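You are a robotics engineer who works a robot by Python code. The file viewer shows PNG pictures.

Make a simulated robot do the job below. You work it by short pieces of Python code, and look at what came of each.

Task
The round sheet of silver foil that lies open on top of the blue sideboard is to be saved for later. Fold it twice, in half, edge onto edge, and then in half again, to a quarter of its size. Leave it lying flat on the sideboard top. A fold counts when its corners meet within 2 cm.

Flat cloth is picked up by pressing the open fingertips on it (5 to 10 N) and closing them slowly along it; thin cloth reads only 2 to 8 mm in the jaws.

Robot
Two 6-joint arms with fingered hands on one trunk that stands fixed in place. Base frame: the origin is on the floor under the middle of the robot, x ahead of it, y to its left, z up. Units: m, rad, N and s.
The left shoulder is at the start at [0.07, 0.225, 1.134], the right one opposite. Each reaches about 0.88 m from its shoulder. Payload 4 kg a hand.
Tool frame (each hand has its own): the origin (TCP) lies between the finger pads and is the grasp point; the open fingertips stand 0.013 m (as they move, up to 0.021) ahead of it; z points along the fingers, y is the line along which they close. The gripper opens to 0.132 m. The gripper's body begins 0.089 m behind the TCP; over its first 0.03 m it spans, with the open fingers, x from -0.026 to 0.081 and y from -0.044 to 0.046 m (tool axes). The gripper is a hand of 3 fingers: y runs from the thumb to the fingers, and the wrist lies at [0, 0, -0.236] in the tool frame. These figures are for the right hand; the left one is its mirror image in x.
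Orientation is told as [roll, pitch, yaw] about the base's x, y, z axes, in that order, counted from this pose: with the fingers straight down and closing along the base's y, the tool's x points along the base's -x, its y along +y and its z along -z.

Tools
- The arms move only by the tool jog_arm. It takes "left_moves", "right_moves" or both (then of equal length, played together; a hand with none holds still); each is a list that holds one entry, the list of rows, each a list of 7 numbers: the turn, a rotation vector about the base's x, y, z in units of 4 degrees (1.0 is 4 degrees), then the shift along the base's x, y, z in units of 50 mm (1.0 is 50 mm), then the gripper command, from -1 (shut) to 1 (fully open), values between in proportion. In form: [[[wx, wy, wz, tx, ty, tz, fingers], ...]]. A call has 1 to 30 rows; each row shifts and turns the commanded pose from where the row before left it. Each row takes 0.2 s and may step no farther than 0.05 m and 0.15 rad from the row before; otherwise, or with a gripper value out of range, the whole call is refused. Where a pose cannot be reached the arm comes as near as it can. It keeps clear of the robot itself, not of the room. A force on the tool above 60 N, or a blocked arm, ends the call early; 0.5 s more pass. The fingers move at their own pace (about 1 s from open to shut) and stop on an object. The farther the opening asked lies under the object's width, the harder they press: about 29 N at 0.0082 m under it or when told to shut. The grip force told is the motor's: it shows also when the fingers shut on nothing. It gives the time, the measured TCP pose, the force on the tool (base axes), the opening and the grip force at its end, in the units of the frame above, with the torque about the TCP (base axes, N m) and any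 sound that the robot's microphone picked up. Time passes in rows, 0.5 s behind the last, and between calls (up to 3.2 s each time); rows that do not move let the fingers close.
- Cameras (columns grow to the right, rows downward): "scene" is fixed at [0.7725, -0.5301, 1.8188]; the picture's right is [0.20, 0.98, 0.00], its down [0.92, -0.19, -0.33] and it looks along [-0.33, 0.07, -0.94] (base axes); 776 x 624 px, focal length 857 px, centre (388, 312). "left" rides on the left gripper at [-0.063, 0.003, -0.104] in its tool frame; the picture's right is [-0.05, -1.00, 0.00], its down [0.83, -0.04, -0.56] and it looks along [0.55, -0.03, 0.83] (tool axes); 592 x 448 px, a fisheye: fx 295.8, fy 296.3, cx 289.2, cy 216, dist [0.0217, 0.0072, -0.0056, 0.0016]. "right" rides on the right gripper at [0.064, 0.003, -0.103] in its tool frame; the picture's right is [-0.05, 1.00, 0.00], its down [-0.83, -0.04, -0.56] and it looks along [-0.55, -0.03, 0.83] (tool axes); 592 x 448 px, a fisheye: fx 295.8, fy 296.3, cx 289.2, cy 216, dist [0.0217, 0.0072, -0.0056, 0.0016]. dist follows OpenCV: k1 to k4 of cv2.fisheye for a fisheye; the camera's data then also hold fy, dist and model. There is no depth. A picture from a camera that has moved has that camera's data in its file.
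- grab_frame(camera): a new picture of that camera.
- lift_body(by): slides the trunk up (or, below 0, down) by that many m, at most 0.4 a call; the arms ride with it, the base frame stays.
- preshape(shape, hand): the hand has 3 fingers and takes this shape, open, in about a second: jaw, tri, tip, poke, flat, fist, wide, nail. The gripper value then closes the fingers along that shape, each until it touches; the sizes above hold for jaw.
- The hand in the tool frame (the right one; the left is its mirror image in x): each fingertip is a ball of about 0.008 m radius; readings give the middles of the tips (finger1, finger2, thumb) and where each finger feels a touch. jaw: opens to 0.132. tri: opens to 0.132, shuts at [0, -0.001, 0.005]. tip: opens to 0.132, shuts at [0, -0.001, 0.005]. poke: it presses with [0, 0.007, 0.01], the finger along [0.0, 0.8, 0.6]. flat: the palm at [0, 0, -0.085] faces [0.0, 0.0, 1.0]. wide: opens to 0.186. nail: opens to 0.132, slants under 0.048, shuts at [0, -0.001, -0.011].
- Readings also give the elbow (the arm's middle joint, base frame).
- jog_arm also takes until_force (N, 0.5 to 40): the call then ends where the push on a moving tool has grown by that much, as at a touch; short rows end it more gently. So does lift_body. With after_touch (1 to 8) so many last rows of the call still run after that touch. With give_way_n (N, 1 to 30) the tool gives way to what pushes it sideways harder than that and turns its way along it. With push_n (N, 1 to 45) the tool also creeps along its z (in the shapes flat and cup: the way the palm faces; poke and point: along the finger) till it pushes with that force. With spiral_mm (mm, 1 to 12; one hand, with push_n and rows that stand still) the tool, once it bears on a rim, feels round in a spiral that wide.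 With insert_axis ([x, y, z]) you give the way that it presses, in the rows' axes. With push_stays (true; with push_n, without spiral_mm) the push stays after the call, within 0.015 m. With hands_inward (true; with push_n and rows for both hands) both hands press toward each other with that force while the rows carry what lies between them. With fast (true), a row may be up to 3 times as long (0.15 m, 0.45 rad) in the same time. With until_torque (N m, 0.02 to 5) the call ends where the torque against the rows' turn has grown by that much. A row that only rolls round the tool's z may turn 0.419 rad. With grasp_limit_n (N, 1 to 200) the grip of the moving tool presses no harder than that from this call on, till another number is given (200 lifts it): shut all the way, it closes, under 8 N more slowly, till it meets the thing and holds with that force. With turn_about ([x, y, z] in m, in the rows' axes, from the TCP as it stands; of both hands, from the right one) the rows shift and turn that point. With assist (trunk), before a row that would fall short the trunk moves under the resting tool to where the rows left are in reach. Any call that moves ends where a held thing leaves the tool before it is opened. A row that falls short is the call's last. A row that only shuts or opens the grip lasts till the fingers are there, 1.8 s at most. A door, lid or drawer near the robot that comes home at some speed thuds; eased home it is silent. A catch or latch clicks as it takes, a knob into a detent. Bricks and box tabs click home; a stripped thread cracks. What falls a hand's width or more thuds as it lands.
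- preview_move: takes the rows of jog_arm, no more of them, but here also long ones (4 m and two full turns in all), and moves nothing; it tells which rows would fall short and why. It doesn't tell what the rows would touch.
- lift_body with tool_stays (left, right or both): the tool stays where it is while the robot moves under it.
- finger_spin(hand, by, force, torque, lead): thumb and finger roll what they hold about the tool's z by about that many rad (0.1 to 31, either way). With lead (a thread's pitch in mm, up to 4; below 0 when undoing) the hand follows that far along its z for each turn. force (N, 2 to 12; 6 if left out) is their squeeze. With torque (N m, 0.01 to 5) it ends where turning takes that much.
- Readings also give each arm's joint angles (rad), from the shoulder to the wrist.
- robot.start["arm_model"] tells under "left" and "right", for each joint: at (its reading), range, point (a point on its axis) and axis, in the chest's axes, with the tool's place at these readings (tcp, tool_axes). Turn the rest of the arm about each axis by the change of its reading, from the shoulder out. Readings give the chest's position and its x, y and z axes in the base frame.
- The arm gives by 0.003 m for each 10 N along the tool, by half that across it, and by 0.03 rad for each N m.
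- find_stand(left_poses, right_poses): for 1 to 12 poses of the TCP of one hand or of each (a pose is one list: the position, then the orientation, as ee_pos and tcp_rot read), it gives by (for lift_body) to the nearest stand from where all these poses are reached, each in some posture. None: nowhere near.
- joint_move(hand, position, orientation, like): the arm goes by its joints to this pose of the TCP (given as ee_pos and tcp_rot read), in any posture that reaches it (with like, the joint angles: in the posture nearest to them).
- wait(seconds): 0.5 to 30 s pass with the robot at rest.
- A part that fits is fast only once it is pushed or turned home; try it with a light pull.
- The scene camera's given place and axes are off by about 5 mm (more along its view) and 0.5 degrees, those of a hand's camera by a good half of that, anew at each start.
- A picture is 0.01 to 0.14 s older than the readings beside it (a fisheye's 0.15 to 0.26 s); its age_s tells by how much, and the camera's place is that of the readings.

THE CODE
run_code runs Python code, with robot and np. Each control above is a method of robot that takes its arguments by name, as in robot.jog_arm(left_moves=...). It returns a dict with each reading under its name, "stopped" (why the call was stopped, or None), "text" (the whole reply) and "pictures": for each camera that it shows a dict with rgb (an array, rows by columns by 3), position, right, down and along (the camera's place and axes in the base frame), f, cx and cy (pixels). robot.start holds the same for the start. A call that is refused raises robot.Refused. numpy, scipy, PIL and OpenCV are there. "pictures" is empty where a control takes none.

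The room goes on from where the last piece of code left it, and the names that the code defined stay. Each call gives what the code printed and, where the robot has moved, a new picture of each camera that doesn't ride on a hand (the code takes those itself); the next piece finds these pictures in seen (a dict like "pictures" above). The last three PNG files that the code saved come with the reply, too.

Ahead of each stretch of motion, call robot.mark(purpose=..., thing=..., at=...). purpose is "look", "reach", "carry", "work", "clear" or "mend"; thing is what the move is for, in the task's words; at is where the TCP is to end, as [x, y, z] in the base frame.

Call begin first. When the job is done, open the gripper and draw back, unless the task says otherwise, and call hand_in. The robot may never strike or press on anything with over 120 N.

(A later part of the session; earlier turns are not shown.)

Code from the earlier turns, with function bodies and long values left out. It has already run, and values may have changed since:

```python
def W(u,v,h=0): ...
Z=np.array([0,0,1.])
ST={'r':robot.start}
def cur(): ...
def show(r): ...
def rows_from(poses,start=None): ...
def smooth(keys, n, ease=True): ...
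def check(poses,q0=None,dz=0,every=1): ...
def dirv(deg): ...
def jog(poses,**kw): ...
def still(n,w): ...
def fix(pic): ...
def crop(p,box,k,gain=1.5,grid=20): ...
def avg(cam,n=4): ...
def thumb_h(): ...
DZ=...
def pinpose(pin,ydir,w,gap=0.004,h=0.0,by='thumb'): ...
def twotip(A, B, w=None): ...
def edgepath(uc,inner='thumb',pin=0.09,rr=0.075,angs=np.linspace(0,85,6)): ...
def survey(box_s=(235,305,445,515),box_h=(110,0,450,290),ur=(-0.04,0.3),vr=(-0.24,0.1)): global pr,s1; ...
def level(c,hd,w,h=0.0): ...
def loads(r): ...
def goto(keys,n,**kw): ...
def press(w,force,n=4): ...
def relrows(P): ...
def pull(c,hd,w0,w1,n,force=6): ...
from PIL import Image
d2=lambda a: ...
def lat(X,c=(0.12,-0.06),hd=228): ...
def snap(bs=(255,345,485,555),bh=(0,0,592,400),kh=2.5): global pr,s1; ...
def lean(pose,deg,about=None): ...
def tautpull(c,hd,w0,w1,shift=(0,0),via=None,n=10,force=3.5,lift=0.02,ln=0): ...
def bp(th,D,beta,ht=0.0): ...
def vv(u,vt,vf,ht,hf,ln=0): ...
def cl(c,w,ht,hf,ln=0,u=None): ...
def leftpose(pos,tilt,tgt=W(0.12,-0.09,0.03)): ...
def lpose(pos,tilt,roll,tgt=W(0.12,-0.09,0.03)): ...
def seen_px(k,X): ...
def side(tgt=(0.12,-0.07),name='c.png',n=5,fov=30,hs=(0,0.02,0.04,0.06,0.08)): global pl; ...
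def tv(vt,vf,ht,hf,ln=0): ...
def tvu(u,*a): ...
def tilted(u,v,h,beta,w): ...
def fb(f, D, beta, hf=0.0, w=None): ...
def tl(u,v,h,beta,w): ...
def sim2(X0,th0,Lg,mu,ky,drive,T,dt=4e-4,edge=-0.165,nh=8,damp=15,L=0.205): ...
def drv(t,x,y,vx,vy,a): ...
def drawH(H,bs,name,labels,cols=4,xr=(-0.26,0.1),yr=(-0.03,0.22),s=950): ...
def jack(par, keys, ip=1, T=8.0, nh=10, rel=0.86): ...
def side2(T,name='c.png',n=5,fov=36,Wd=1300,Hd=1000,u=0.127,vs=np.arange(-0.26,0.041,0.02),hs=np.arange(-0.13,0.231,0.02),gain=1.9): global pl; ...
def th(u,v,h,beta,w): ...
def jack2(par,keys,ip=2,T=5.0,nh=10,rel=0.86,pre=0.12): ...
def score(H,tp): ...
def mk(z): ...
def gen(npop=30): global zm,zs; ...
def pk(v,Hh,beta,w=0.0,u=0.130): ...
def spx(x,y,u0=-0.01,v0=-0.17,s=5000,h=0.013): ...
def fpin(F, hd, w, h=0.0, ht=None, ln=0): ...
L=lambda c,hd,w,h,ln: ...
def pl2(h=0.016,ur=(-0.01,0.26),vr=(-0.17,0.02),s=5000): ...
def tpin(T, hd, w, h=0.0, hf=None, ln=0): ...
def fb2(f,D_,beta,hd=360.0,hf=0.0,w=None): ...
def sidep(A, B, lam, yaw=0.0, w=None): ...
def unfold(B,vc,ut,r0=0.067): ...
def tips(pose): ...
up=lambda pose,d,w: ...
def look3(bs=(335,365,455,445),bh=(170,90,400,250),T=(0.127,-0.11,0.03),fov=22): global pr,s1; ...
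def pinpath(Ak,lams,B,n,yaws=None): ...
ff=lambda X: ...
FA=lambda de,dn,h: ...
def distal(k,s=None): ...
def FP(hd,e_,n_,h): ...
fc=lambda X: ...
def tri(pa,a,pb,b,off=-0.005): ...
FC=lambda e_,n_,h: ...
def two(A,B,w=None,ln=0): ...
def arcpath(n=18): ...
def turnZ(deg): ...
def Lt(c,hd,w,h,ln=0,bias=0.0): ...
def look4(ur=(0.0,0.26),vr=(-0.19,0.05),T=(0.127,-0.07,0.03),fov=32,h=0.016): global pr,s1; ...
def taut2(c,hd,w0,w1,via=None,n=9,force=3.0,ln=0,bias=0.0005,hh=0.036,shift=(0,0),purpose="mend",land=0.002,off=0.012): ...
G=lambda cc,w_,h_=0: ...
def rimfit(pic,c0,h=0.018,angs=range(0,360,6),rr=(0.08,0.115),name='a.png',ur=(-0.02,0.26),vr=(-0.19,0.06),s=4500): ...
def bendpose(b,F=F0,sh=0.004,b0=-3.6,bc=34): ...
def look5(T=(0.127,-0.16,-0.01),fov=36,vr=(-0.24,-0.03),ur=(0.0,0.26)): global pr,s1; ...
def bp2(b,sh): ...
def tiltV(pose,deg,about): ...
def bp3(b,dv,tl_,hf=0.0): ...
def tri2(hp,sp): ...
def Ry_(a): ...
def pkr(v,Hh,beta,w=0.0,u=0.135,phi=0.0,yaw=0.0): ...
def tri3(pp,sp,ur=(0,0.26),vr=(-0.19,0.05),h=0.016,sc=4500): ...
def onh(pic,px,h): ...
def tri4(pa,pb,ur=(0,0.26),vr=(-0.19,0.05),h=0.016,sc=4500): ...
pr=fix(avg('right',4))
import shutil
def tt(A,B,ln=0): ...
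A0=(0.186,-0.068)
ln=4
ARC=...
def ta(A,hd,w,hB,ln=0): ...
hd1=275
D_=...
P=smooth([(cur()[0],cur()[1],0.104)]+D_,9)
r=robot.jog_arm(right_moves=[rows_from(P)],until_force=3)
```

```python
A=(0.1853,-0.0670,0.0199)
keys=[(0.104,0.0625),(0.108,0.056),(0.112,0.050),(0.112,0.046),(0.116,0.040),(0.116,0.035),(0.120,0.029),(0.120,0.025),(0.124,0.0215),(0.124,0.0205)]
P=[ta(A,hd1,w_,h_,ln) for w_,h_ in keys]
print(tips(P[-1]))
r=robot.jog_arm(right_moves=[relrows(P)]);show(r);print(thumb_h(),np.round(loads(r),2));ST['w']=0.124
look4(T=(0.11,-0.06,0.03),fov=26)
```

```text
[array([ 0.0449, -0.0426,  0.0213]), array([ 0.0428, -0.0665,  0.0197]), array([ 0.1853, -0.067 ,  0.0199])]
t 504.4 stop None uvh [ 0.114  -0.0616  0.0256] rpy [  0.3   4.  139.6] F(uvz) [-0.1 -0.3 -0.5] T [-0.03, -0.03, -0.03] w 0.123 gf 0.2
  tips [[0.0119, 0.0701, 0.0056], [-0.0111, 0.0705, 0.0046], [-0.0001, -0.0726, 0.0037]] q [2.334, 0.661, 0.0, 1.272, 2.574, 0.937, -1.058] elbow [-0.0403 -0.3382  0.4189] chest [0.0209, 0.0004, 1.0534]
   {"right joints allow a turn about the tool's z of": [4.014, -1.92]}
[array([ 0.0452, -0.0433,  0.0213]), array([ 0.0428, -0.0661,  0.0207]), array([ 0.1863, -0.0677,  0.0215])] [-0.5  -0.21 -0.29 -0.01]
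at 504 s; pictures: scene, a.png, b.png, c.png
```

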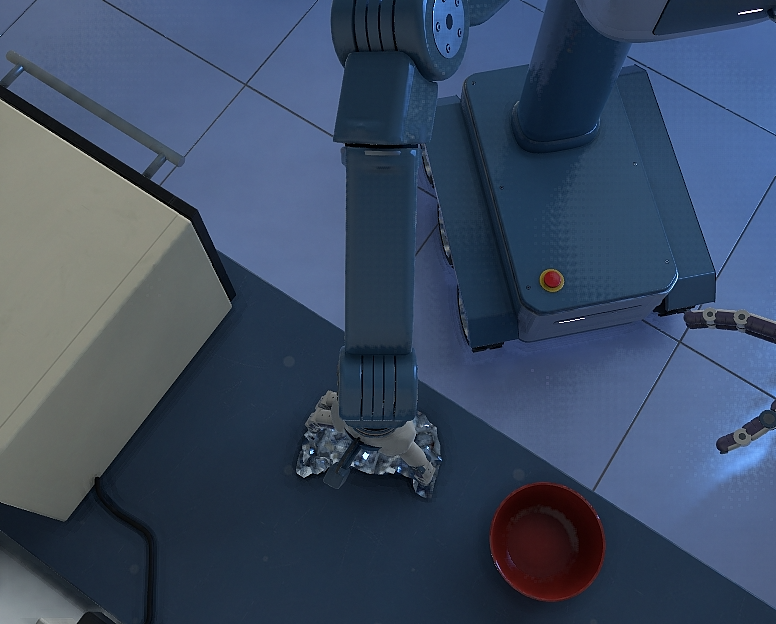

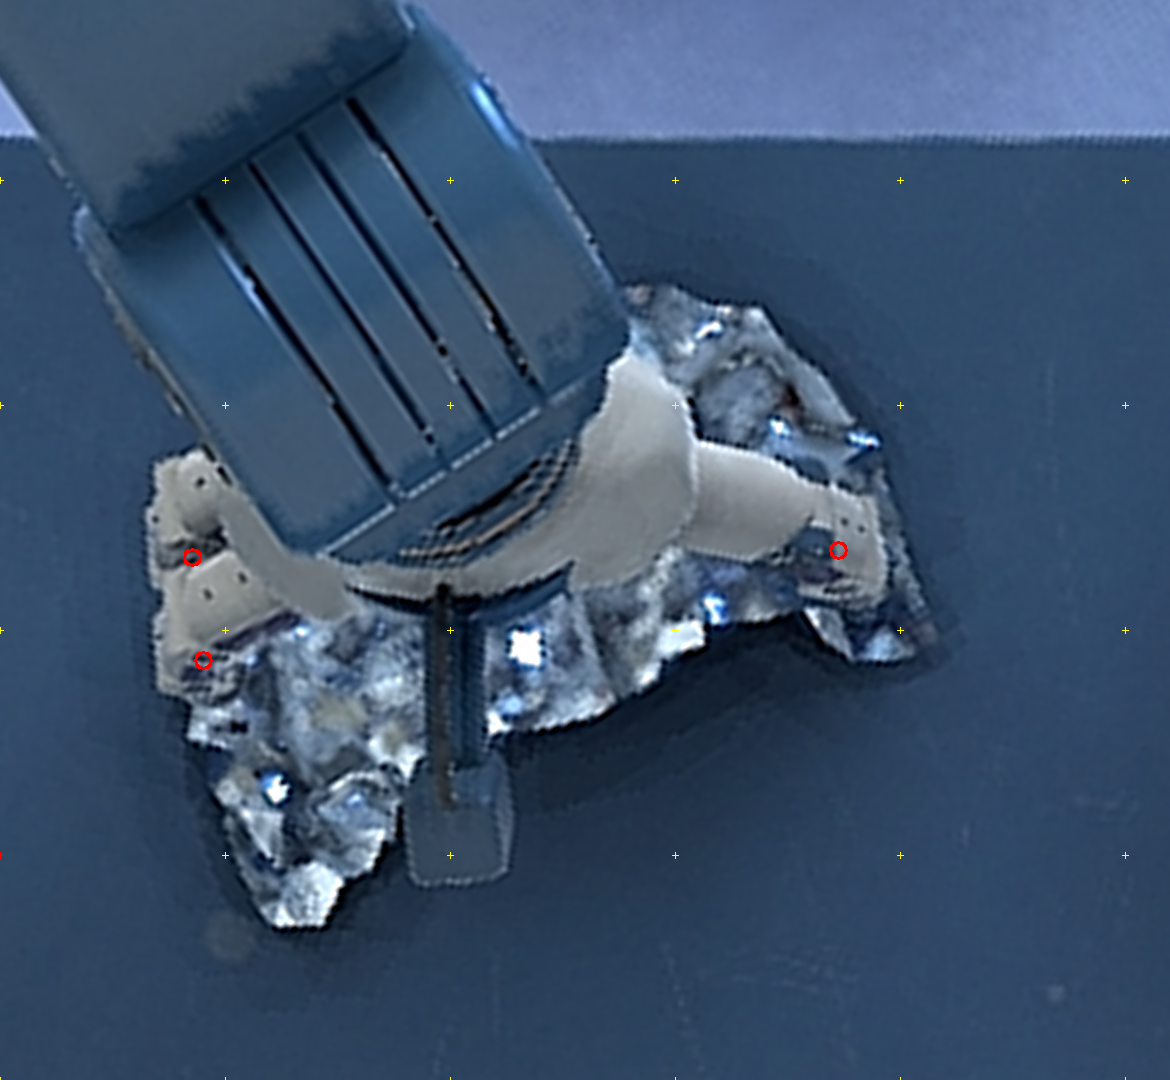

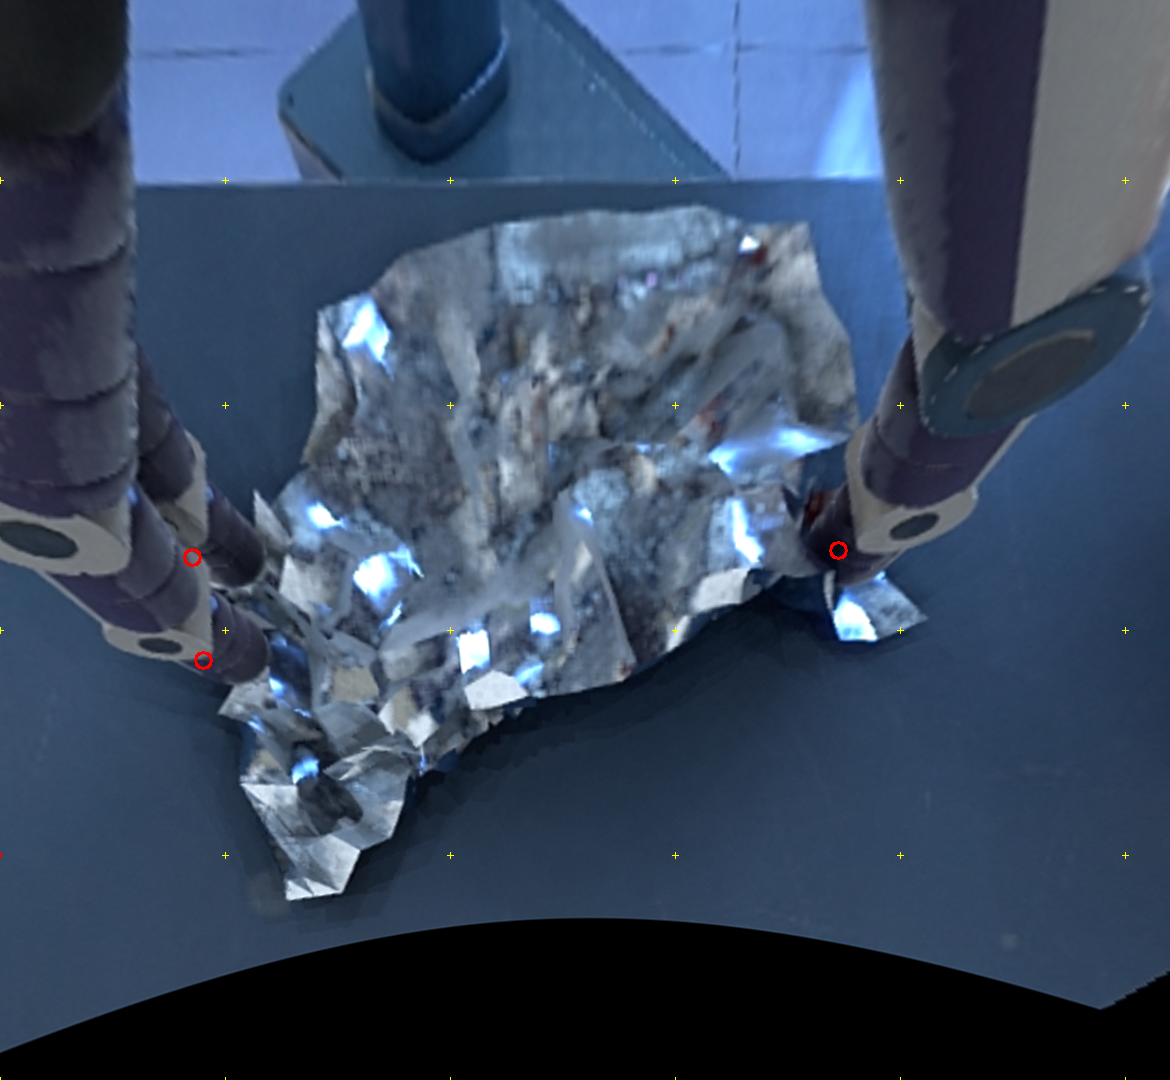

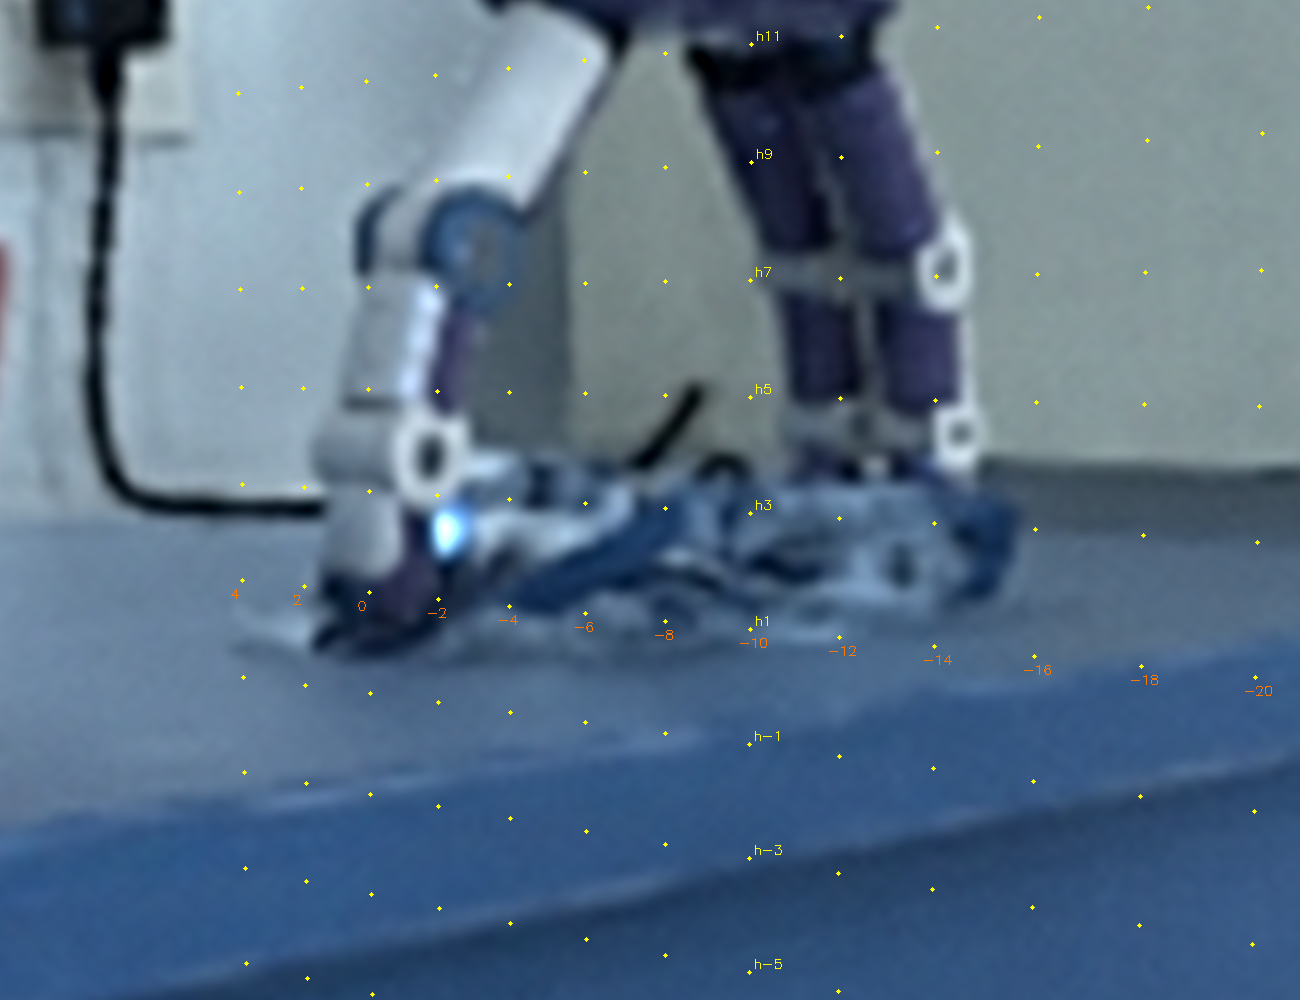

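```python
pr=fix(avg('right',4))
Image.fromarray(crop(pr,(100,0,520,280),3.2,1.3)).save('b.png')
Image.fromarray(crop(pr,(360,0,520,240),5.0,1.4)).save('d.png')
s1=avg('scene',4)
Image.fromarray(crop(s1,(280,370,470,520),7.0,1.4)).save('a.png')
```

```text
at 504 s; pictures: b.png, d.png, a.png
```

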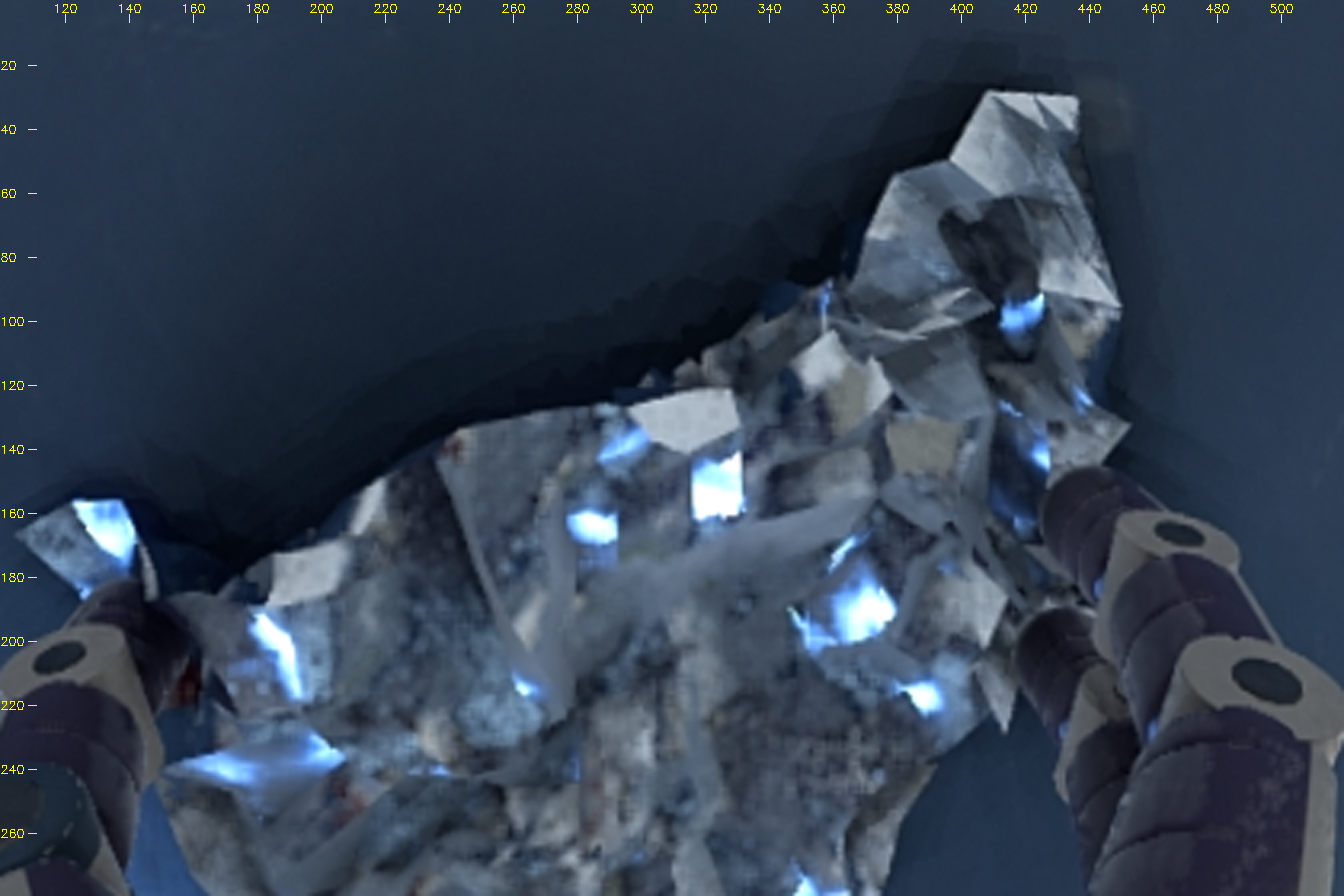

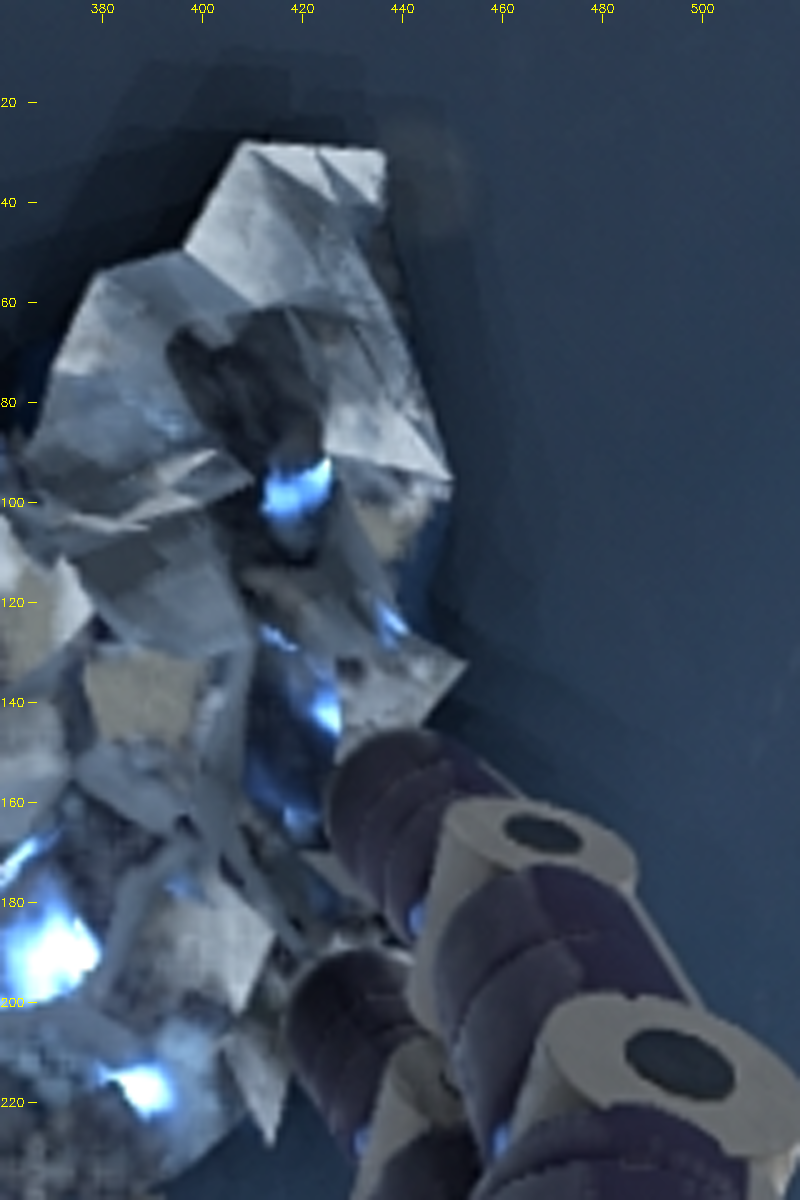

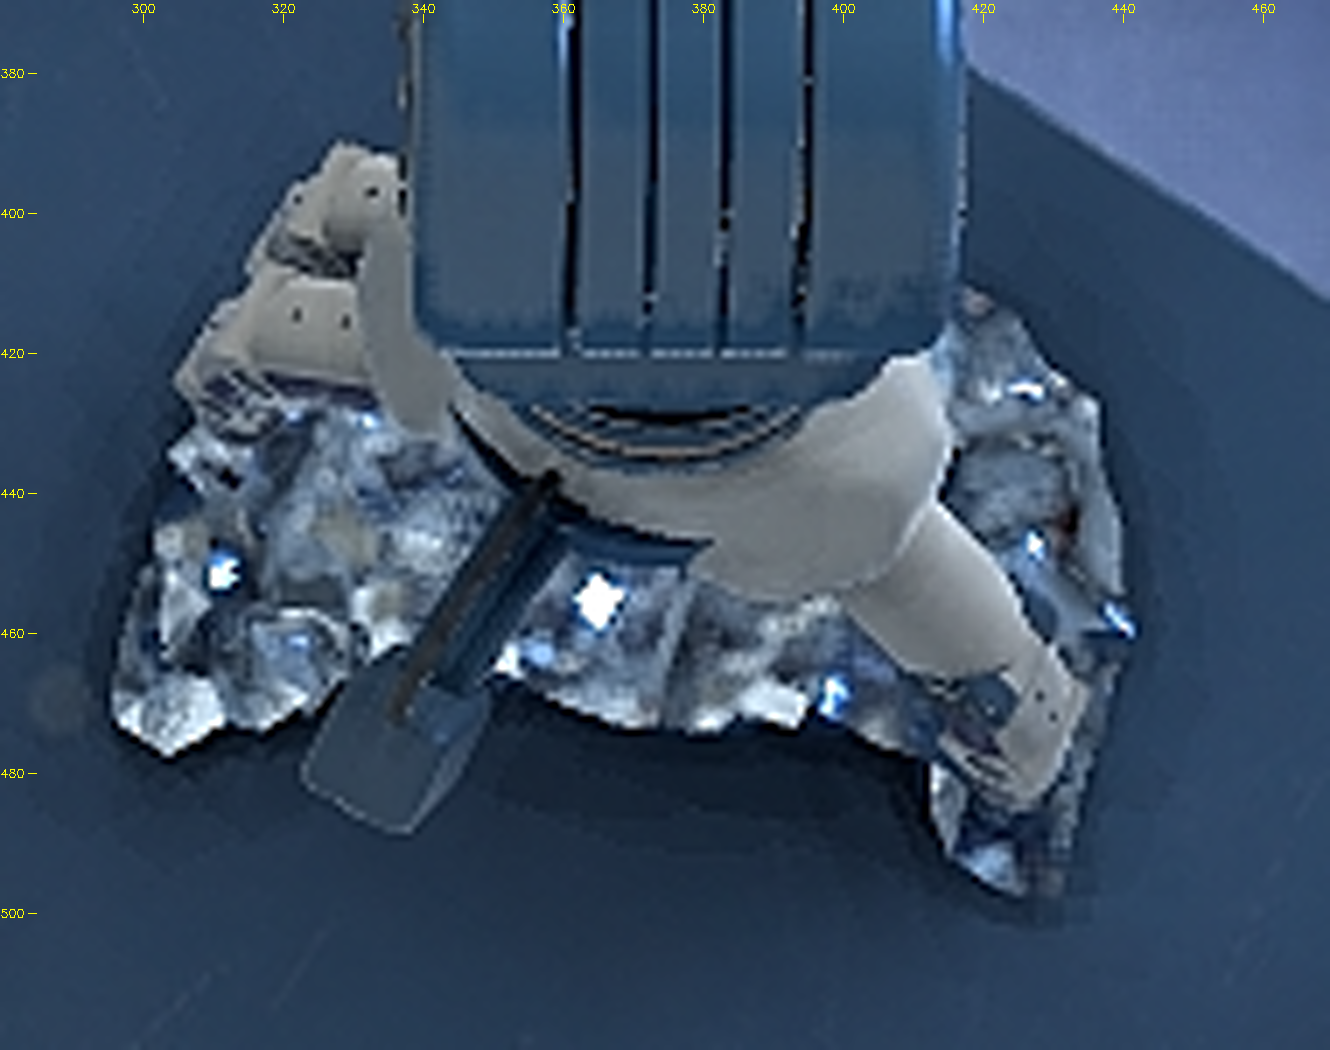

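```python
cc=np.array([0.1148,-0.0612])
P=[Lt(cc,hd1,w_,0.0,ln,0.0) for w_ in (0.124,0.128,0.132,0.136,0.140)]
print(tips(P[0]),tips(P[-1]))
r=robot.jog_arm(right_moves=[still(4,0.124)+relrows(P)],push_n=2.5);show(r);ST['w']=0.140;print(thumb_h(),np.round(loads(r),2))
look4(T=(0.11,-0.06,0.03),fov=26)
```

```text
[array([ 0.0451, -0.043 ,  0.0203]), array([ 0.043 , -0.0669,  0.0187]), array([ 0.1855, -0.0674,  0.0195])] [array([ 0.0371, -0.0425,  0.0203]), array([ 0.035 , -0.0663,  0.0187]), array([ 0.1935, -0.0683,  0.0195])]
t 506.7 stop None uvh [ 0.1149 -0.0635  0.0201] rpy [  0.3   3.9 139.7] F(uvz) [0.1 0.2 0.6] T [0.03, 0.02, -0.04] w 0.1387 gf 0.1
  tips [[0.0118, 0.078, 0.003], [-0.0114, 0.0794, 0.003], [-0.0004, -0.0806, 0.0008]] q [2.323, 0.663, 0.0, 1.271, 2.58, 0.927, -1.061] elbow [-0.0391 -0.3362  0.4161] chest [0.0207, 0.0003, 1.0534]
   {'right_touch': [None, [-0.0124, 0.0783, 0.0101], None], "right joints allow a turn about the tool's z of": [4.014, -1.745]}
[array([ 0.0383, -0.0447,  0.0183]), array([ 0.0348, -0.0676,  0.0167]), array([ 0.1952, -0.0709,  0.0189])] [0.6  0.25 0.35 0.01]
at 507 s; pictures: scene, a.png, b.png, c.png
```

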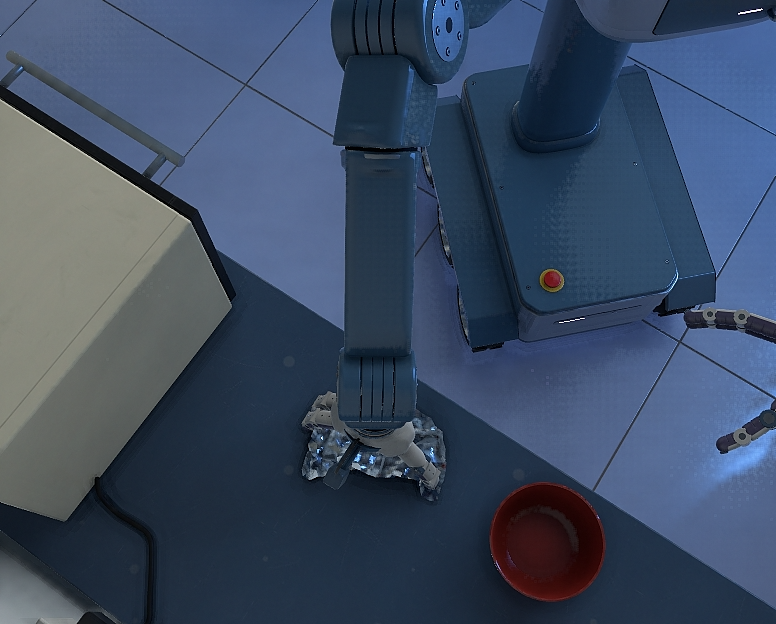

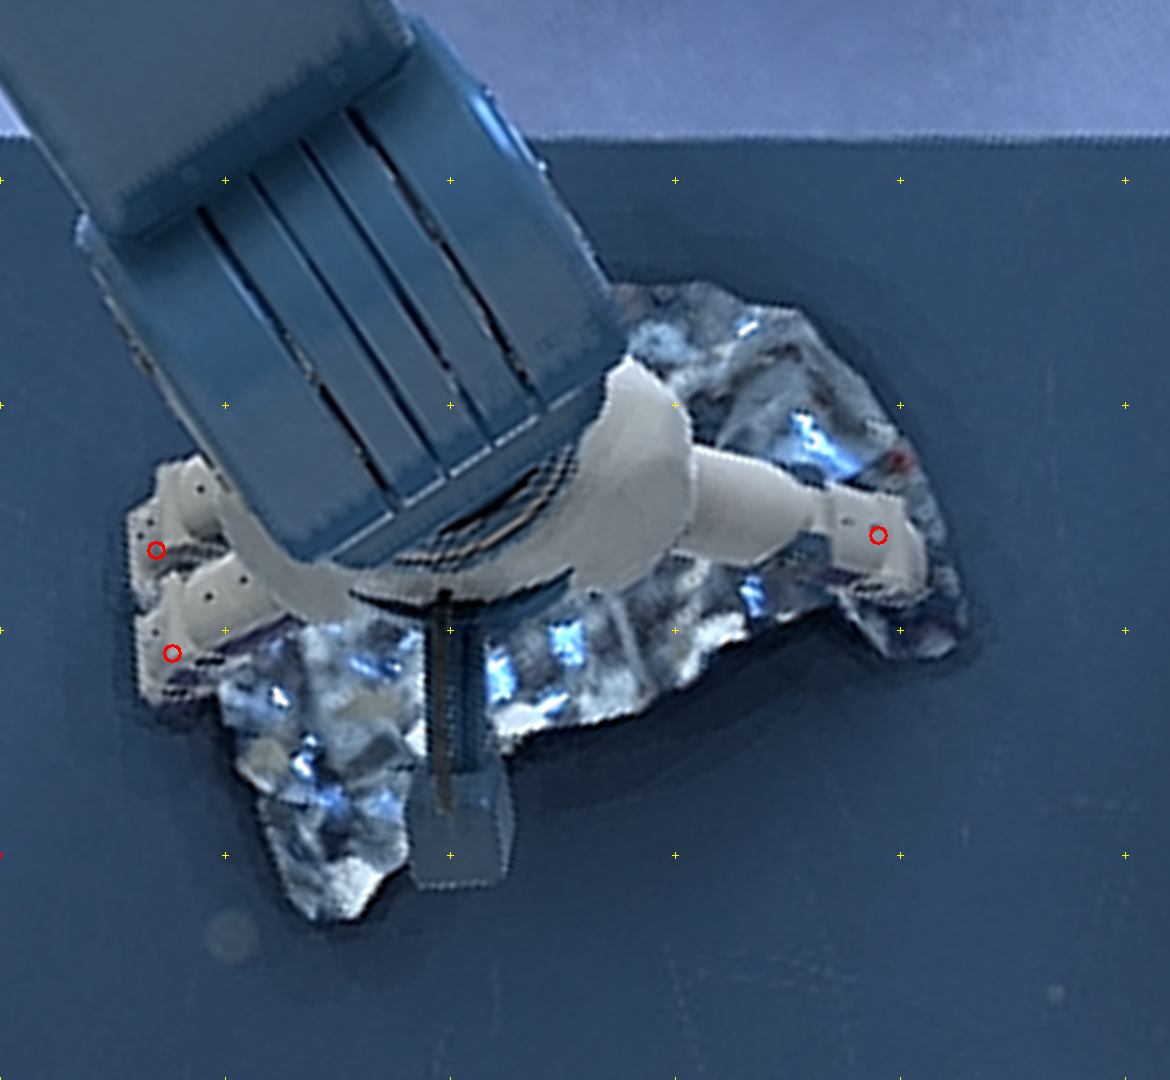

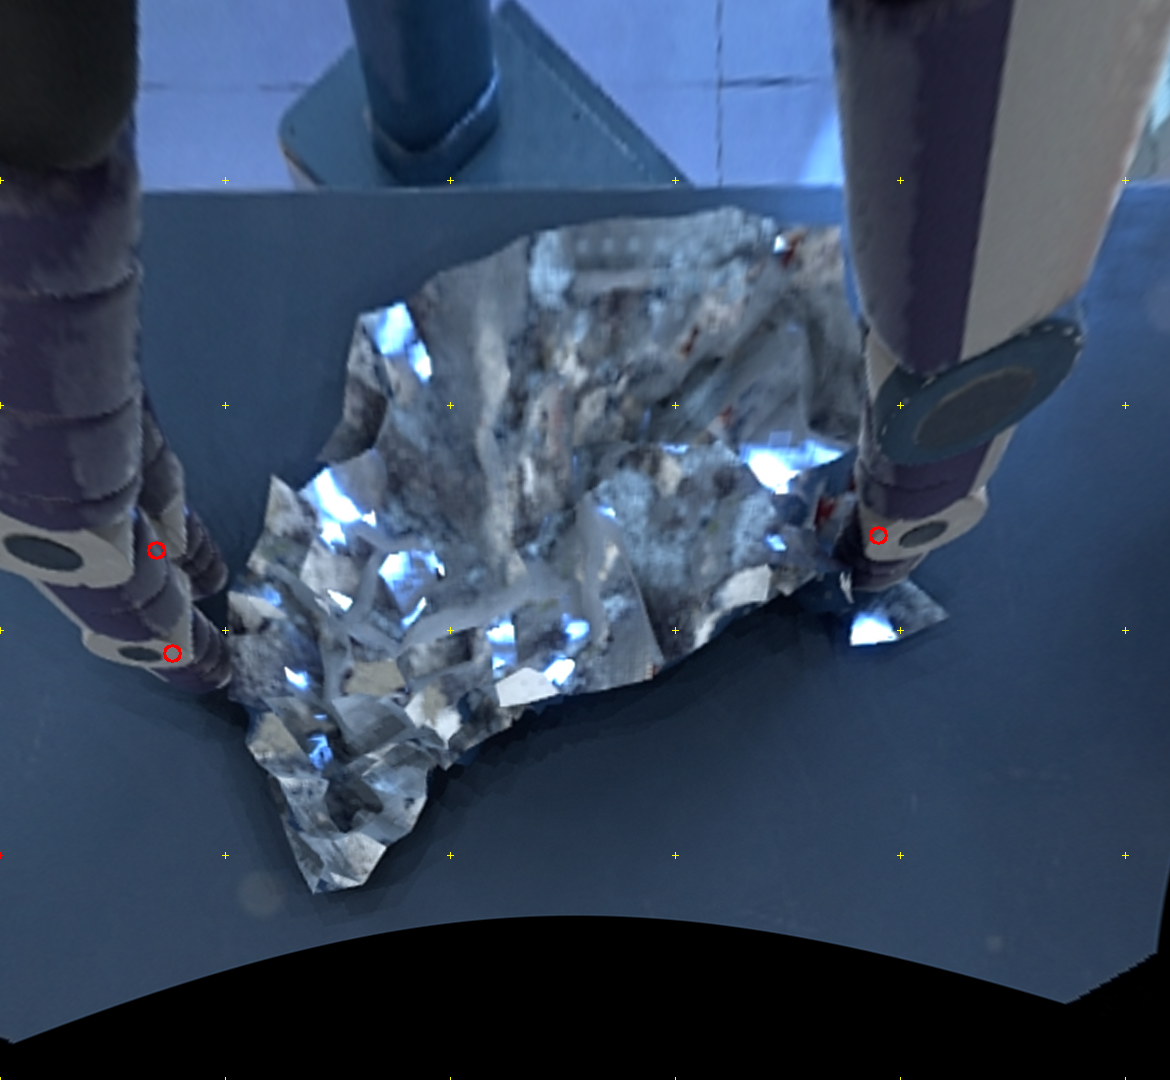

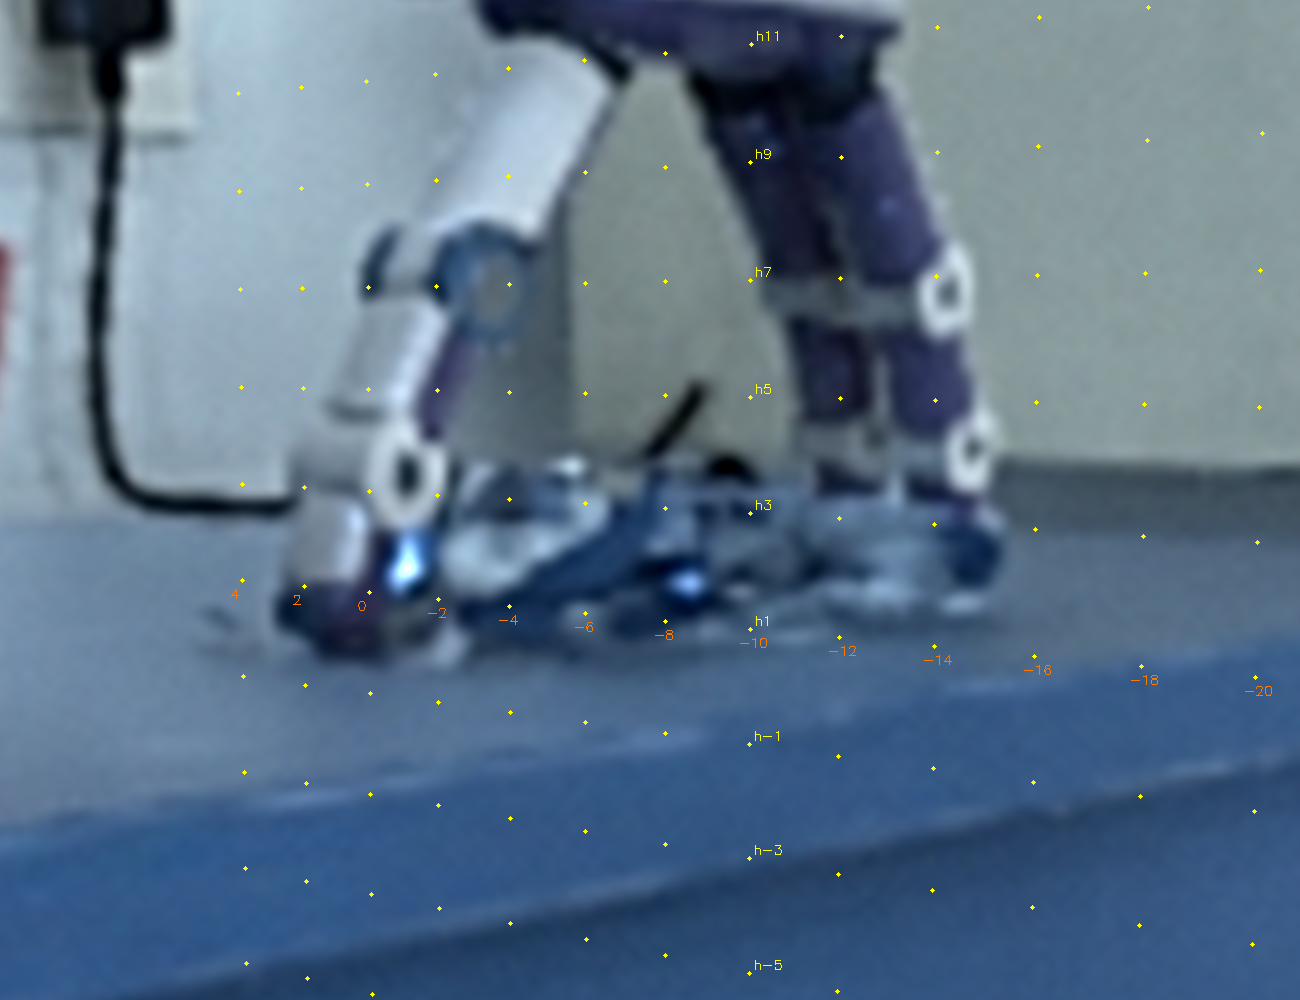

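```python
c2=np.array([0.134,-0.052]);hd2=294;ln=4
p0,Ra=cur()
K=[(p0+Z*0.014,Ra,0.140),Lt((0.12,-0.060),280,0.125,0.036,ln),Lt(c2,hd2,0.052,0.042,ln)]
P=[(p0+Z*0.005,Ra,0.140),K[0]]+smooth(K,9)
rows=rows_from(P);pv=robot.preview_move(right_moves=[rows_from(P+[Lt(c2,hd2,0.056,0.02,ln),Lt(c2,hd2,0.056,0.0,ln),Lt(c2,hd2,0.066,0.0,ln)])])['text'];print(pv[:300])
if pv.startswith('every'):
    robot.mark(purpose="work",thing="foil, press the first crease",at=list(map(float,Lt(c2,hd2,0.06,0.0,ln)[0])))
    r=robot.jog_arm(right_moves=[rows]);show(r);ST['w']=0.052
    look4(T=(0.125,-0.07,0.03),fov=26)
```

```text
every row is in reach
right fingertips at the last pose, as now bent (base frame): [[0.584, -0.582, 0.813], [0.561, -0.573, 0.811], [0.63, -0.431, 0.812]]
t 509.6 stop None uvh [ 0.136  -0.0503  0.0653] rpy [  1.2   3.9 158.7] F(uvz) [-0.6  0.  -0.3] T [-0.02, 0.01, -0.01] w 0.0572 gf 0.1
  tips [[0.012, 0.0349, 0.0048], [-0.0115, 0.0354, 0.0047], [0.0005, -0.0388, 0.0041]] q [2.335, 0.6, 0.0, 1.164, 2.663, 1.035, -1.433] elbow [-0.024  -0.3421  0.4276] chest [0.0208, 0.0003, 1.0534]
   {"right joints allow a turn about the tool's z of": [4.363, -1.396]}
at 510 s; pictures: scene, a.png, b.png, c.png
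```

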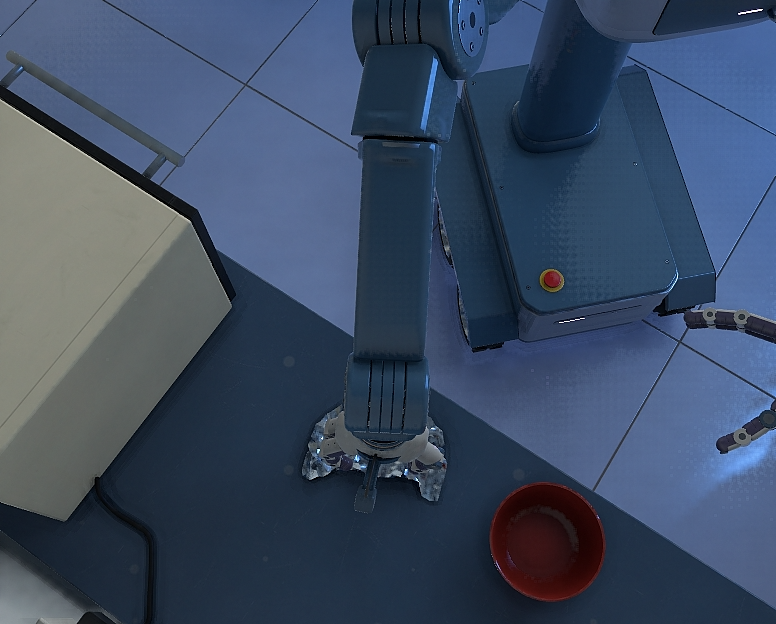

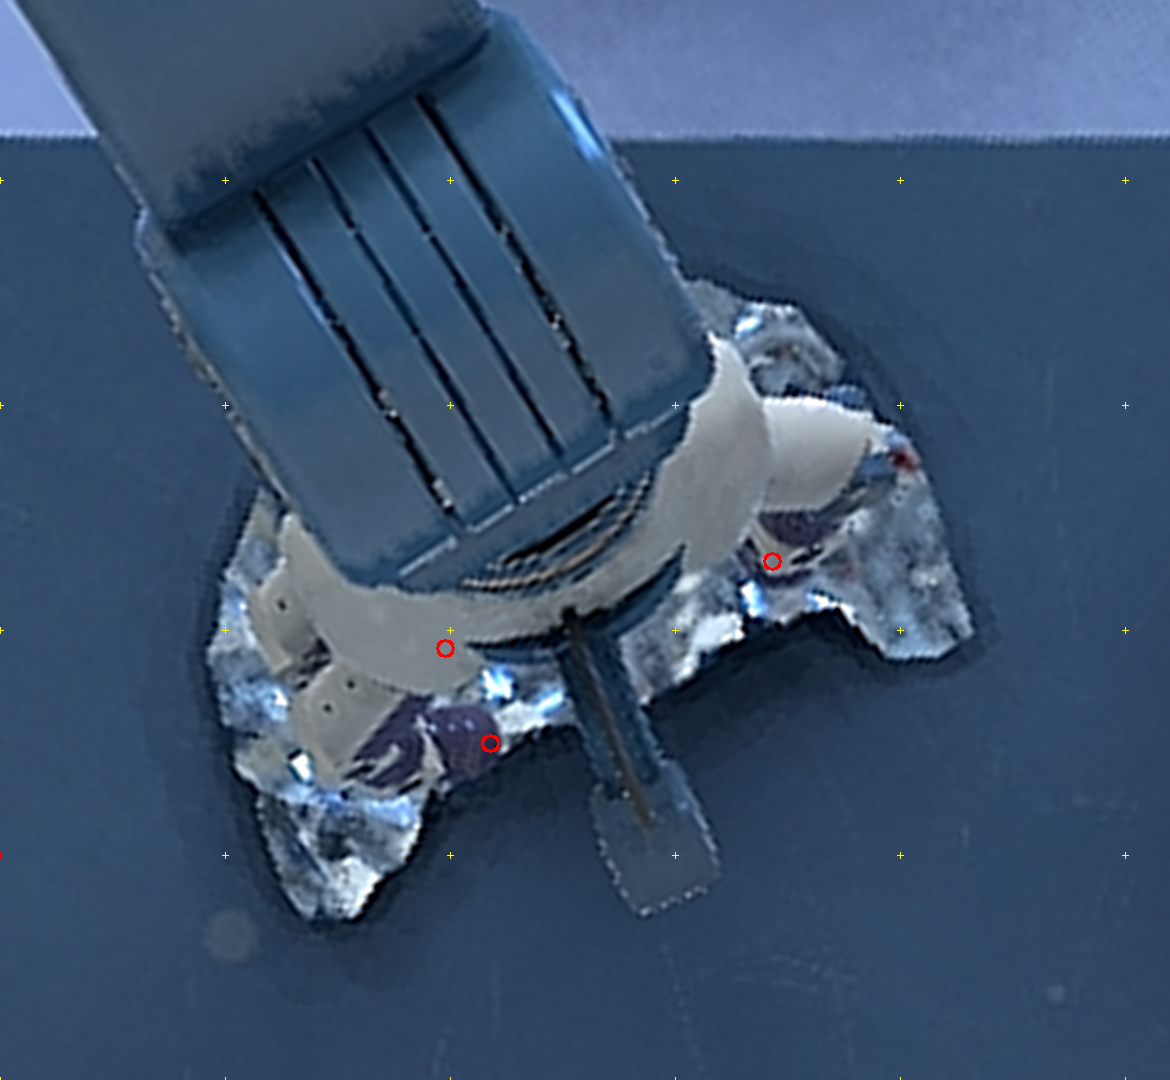

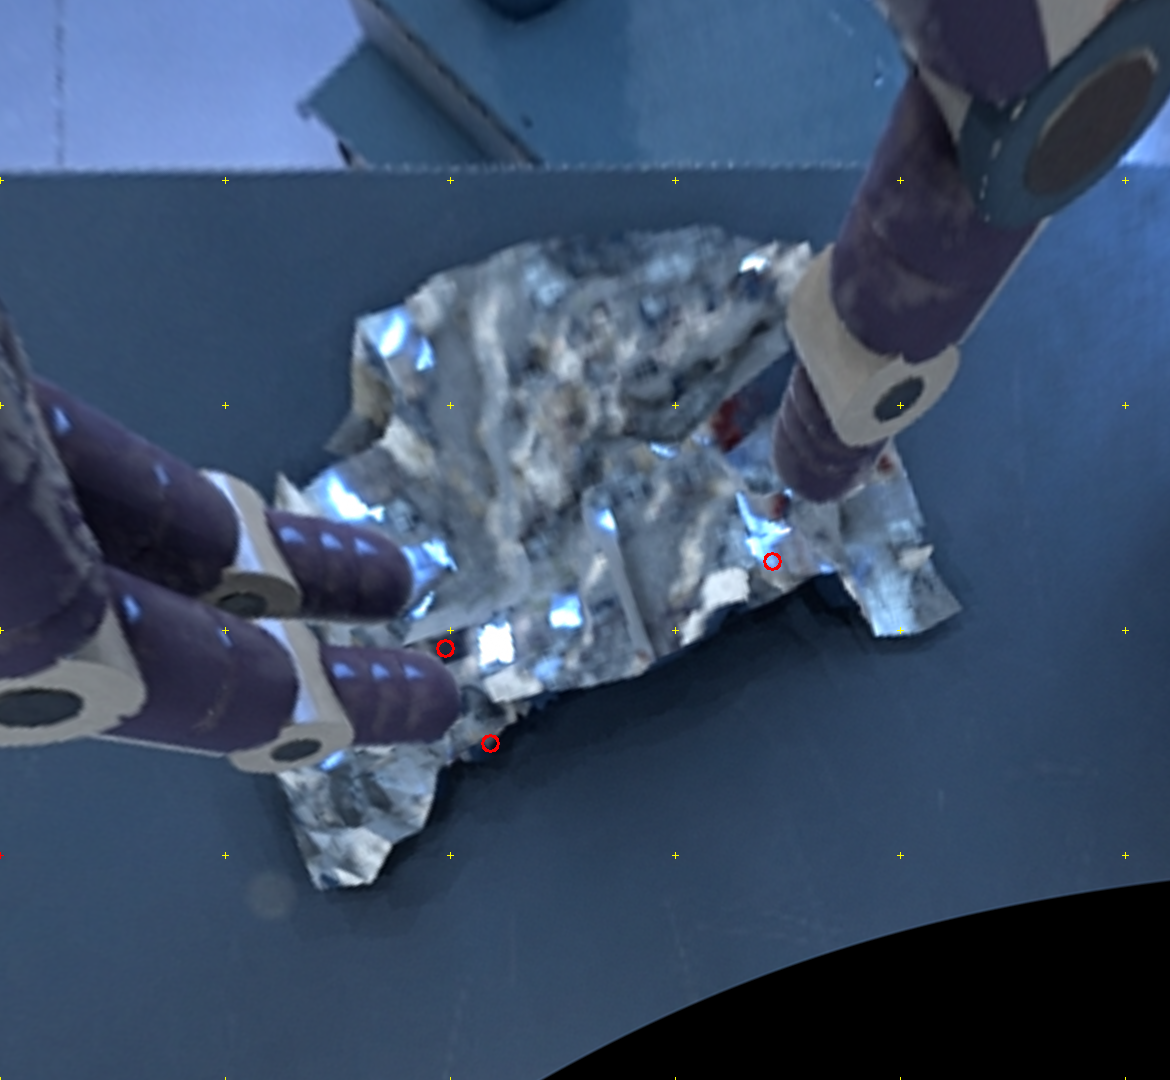

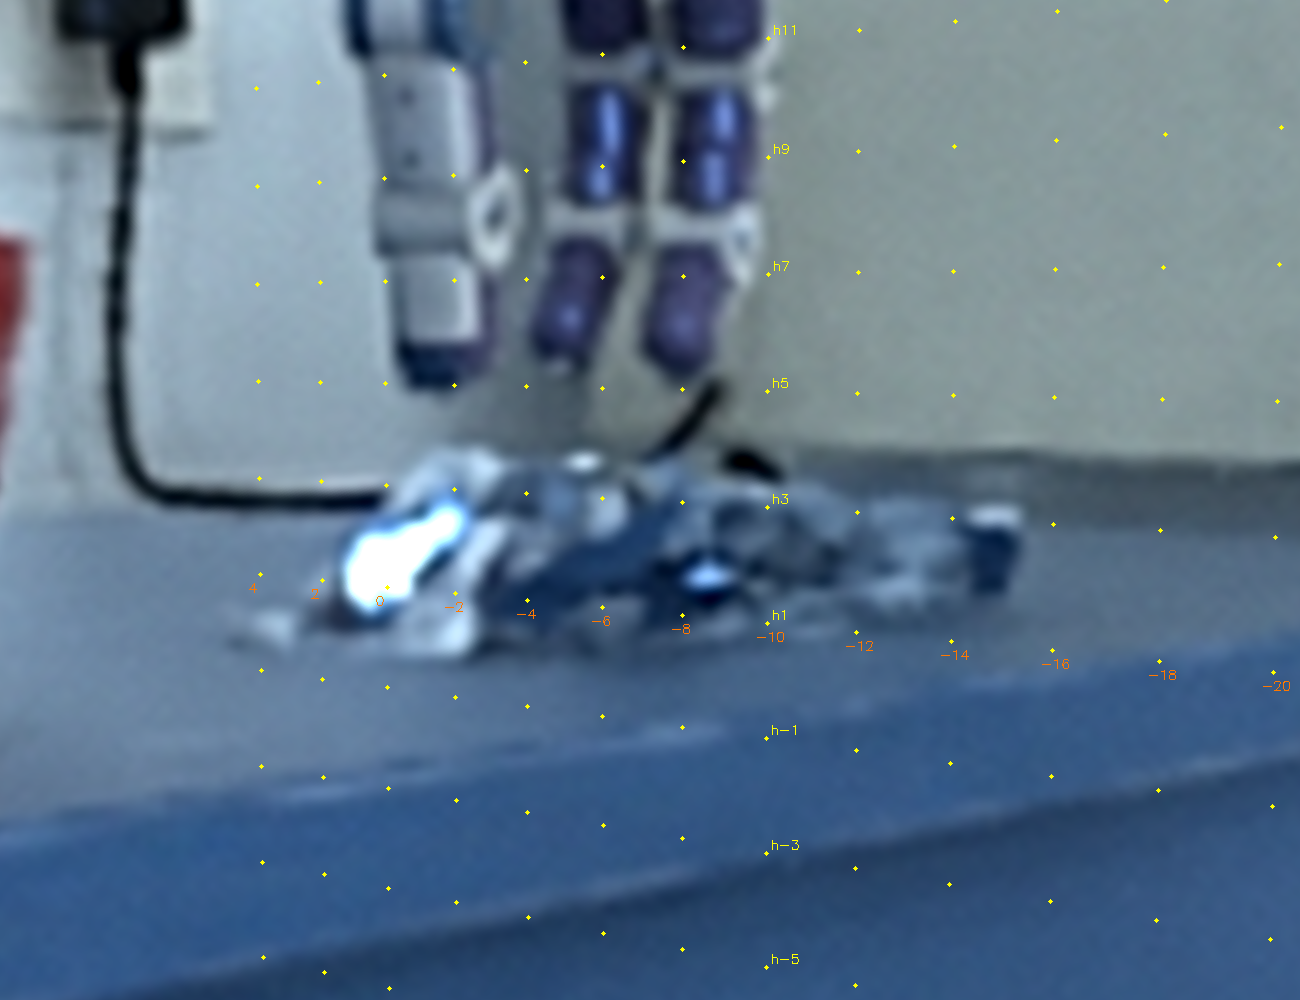

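```python
c2=np.array([0.131,-0.058])
G=lambda w_,h_=0: Lt(c2,hd2,w_,h_,ln,0.0)
A=[G(0.052,0.034),G(0.052,0.026),G(0.052,0.019),G(0.056,0.013),G(0.056,0.008),G(0.056,0.004),G(0.056,0.002)]
r=jog(A);ST['w']=0.056;print(thumb_h(),np.round(loads(r),2))
if r['right_wrist_force'][2]<5:
    P=[G(w_) for w_ in (0.056,0.060,0.064,0.068)]
    r=robot.jog_arm(right_moves=[still(4,0.056)+relrows(P)],push_n=2.5);show(r);ST['w']=0.068;print(thumb_h(),np.round(loads(r),2))
look4(T=(0.125,-0.07,0.03),fov=26)
```

```text
t 511.4 stop None uvh [ 0.13   -0.0586  0.0267] rpy [  1.    4.  158.7] F(uvz) [0.2 0.4 0.6] T [0.03, -0.03, -0.02] w 0.0547 gf 0.0
  tips [[0.012, 0.0349, 0.0048], [-0.0115, 0.0354, 0.0047], [0.0003, -0.0368, 0.0038]] q [2.306, 0.63, 0.0, 1.239, 2.63, 0.934, -1.41] elbow [-0.0271 -0.3399  0.4139] chest [0.0207, 0.0003, 1.0534]
   {"right joints allow a turn about the tool's z of": [4.363, -1.571]}
[array([ 0.1031, -0.0331,  0.0234]), array([ 0.093 , -0.0543,  0.0219]), array([ 0.1638, -0.073 ,  0.0223])] [ 0.6  -0.21  0.81  0.04]
t 513.7 stop None uvh [ 0.1288 -0.0595  0.0252] rpy [  1.    4.  158.7] F(uvz) [-0.6 -0.6  1.1] T [0.02, 0.01, -0.02] w 0.0708 gf 5.6
  tips [[0.012, 0.0418, 0.0052], [-0.0122, 0.0441, 0.004], [0.0005, -0.0443, 0.0044]] q [2.302, 0.63, 0.0, 1.237, 2.632, 0.93, -1.412] elbow [-0.0259 -0.3393  0.4145] chest [0.0205, 0.0004, 1.0534]
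   {'right_touch': [None, None, [-0.0047, -0.0504, 0.0124]], "right joints allow a turn about the tool's z of": [4.363, -1.396]}
[array([ 0.0955, -0.0312,  0.0216]), array([ 0.0836, -0.0524,  0.0212]), array([ 0.1695, -0.0767,  0.0201])] [1.1  0.4  0.7  0.01]
at 514 s; pictures: scene, a.png, b.png, c.png
```

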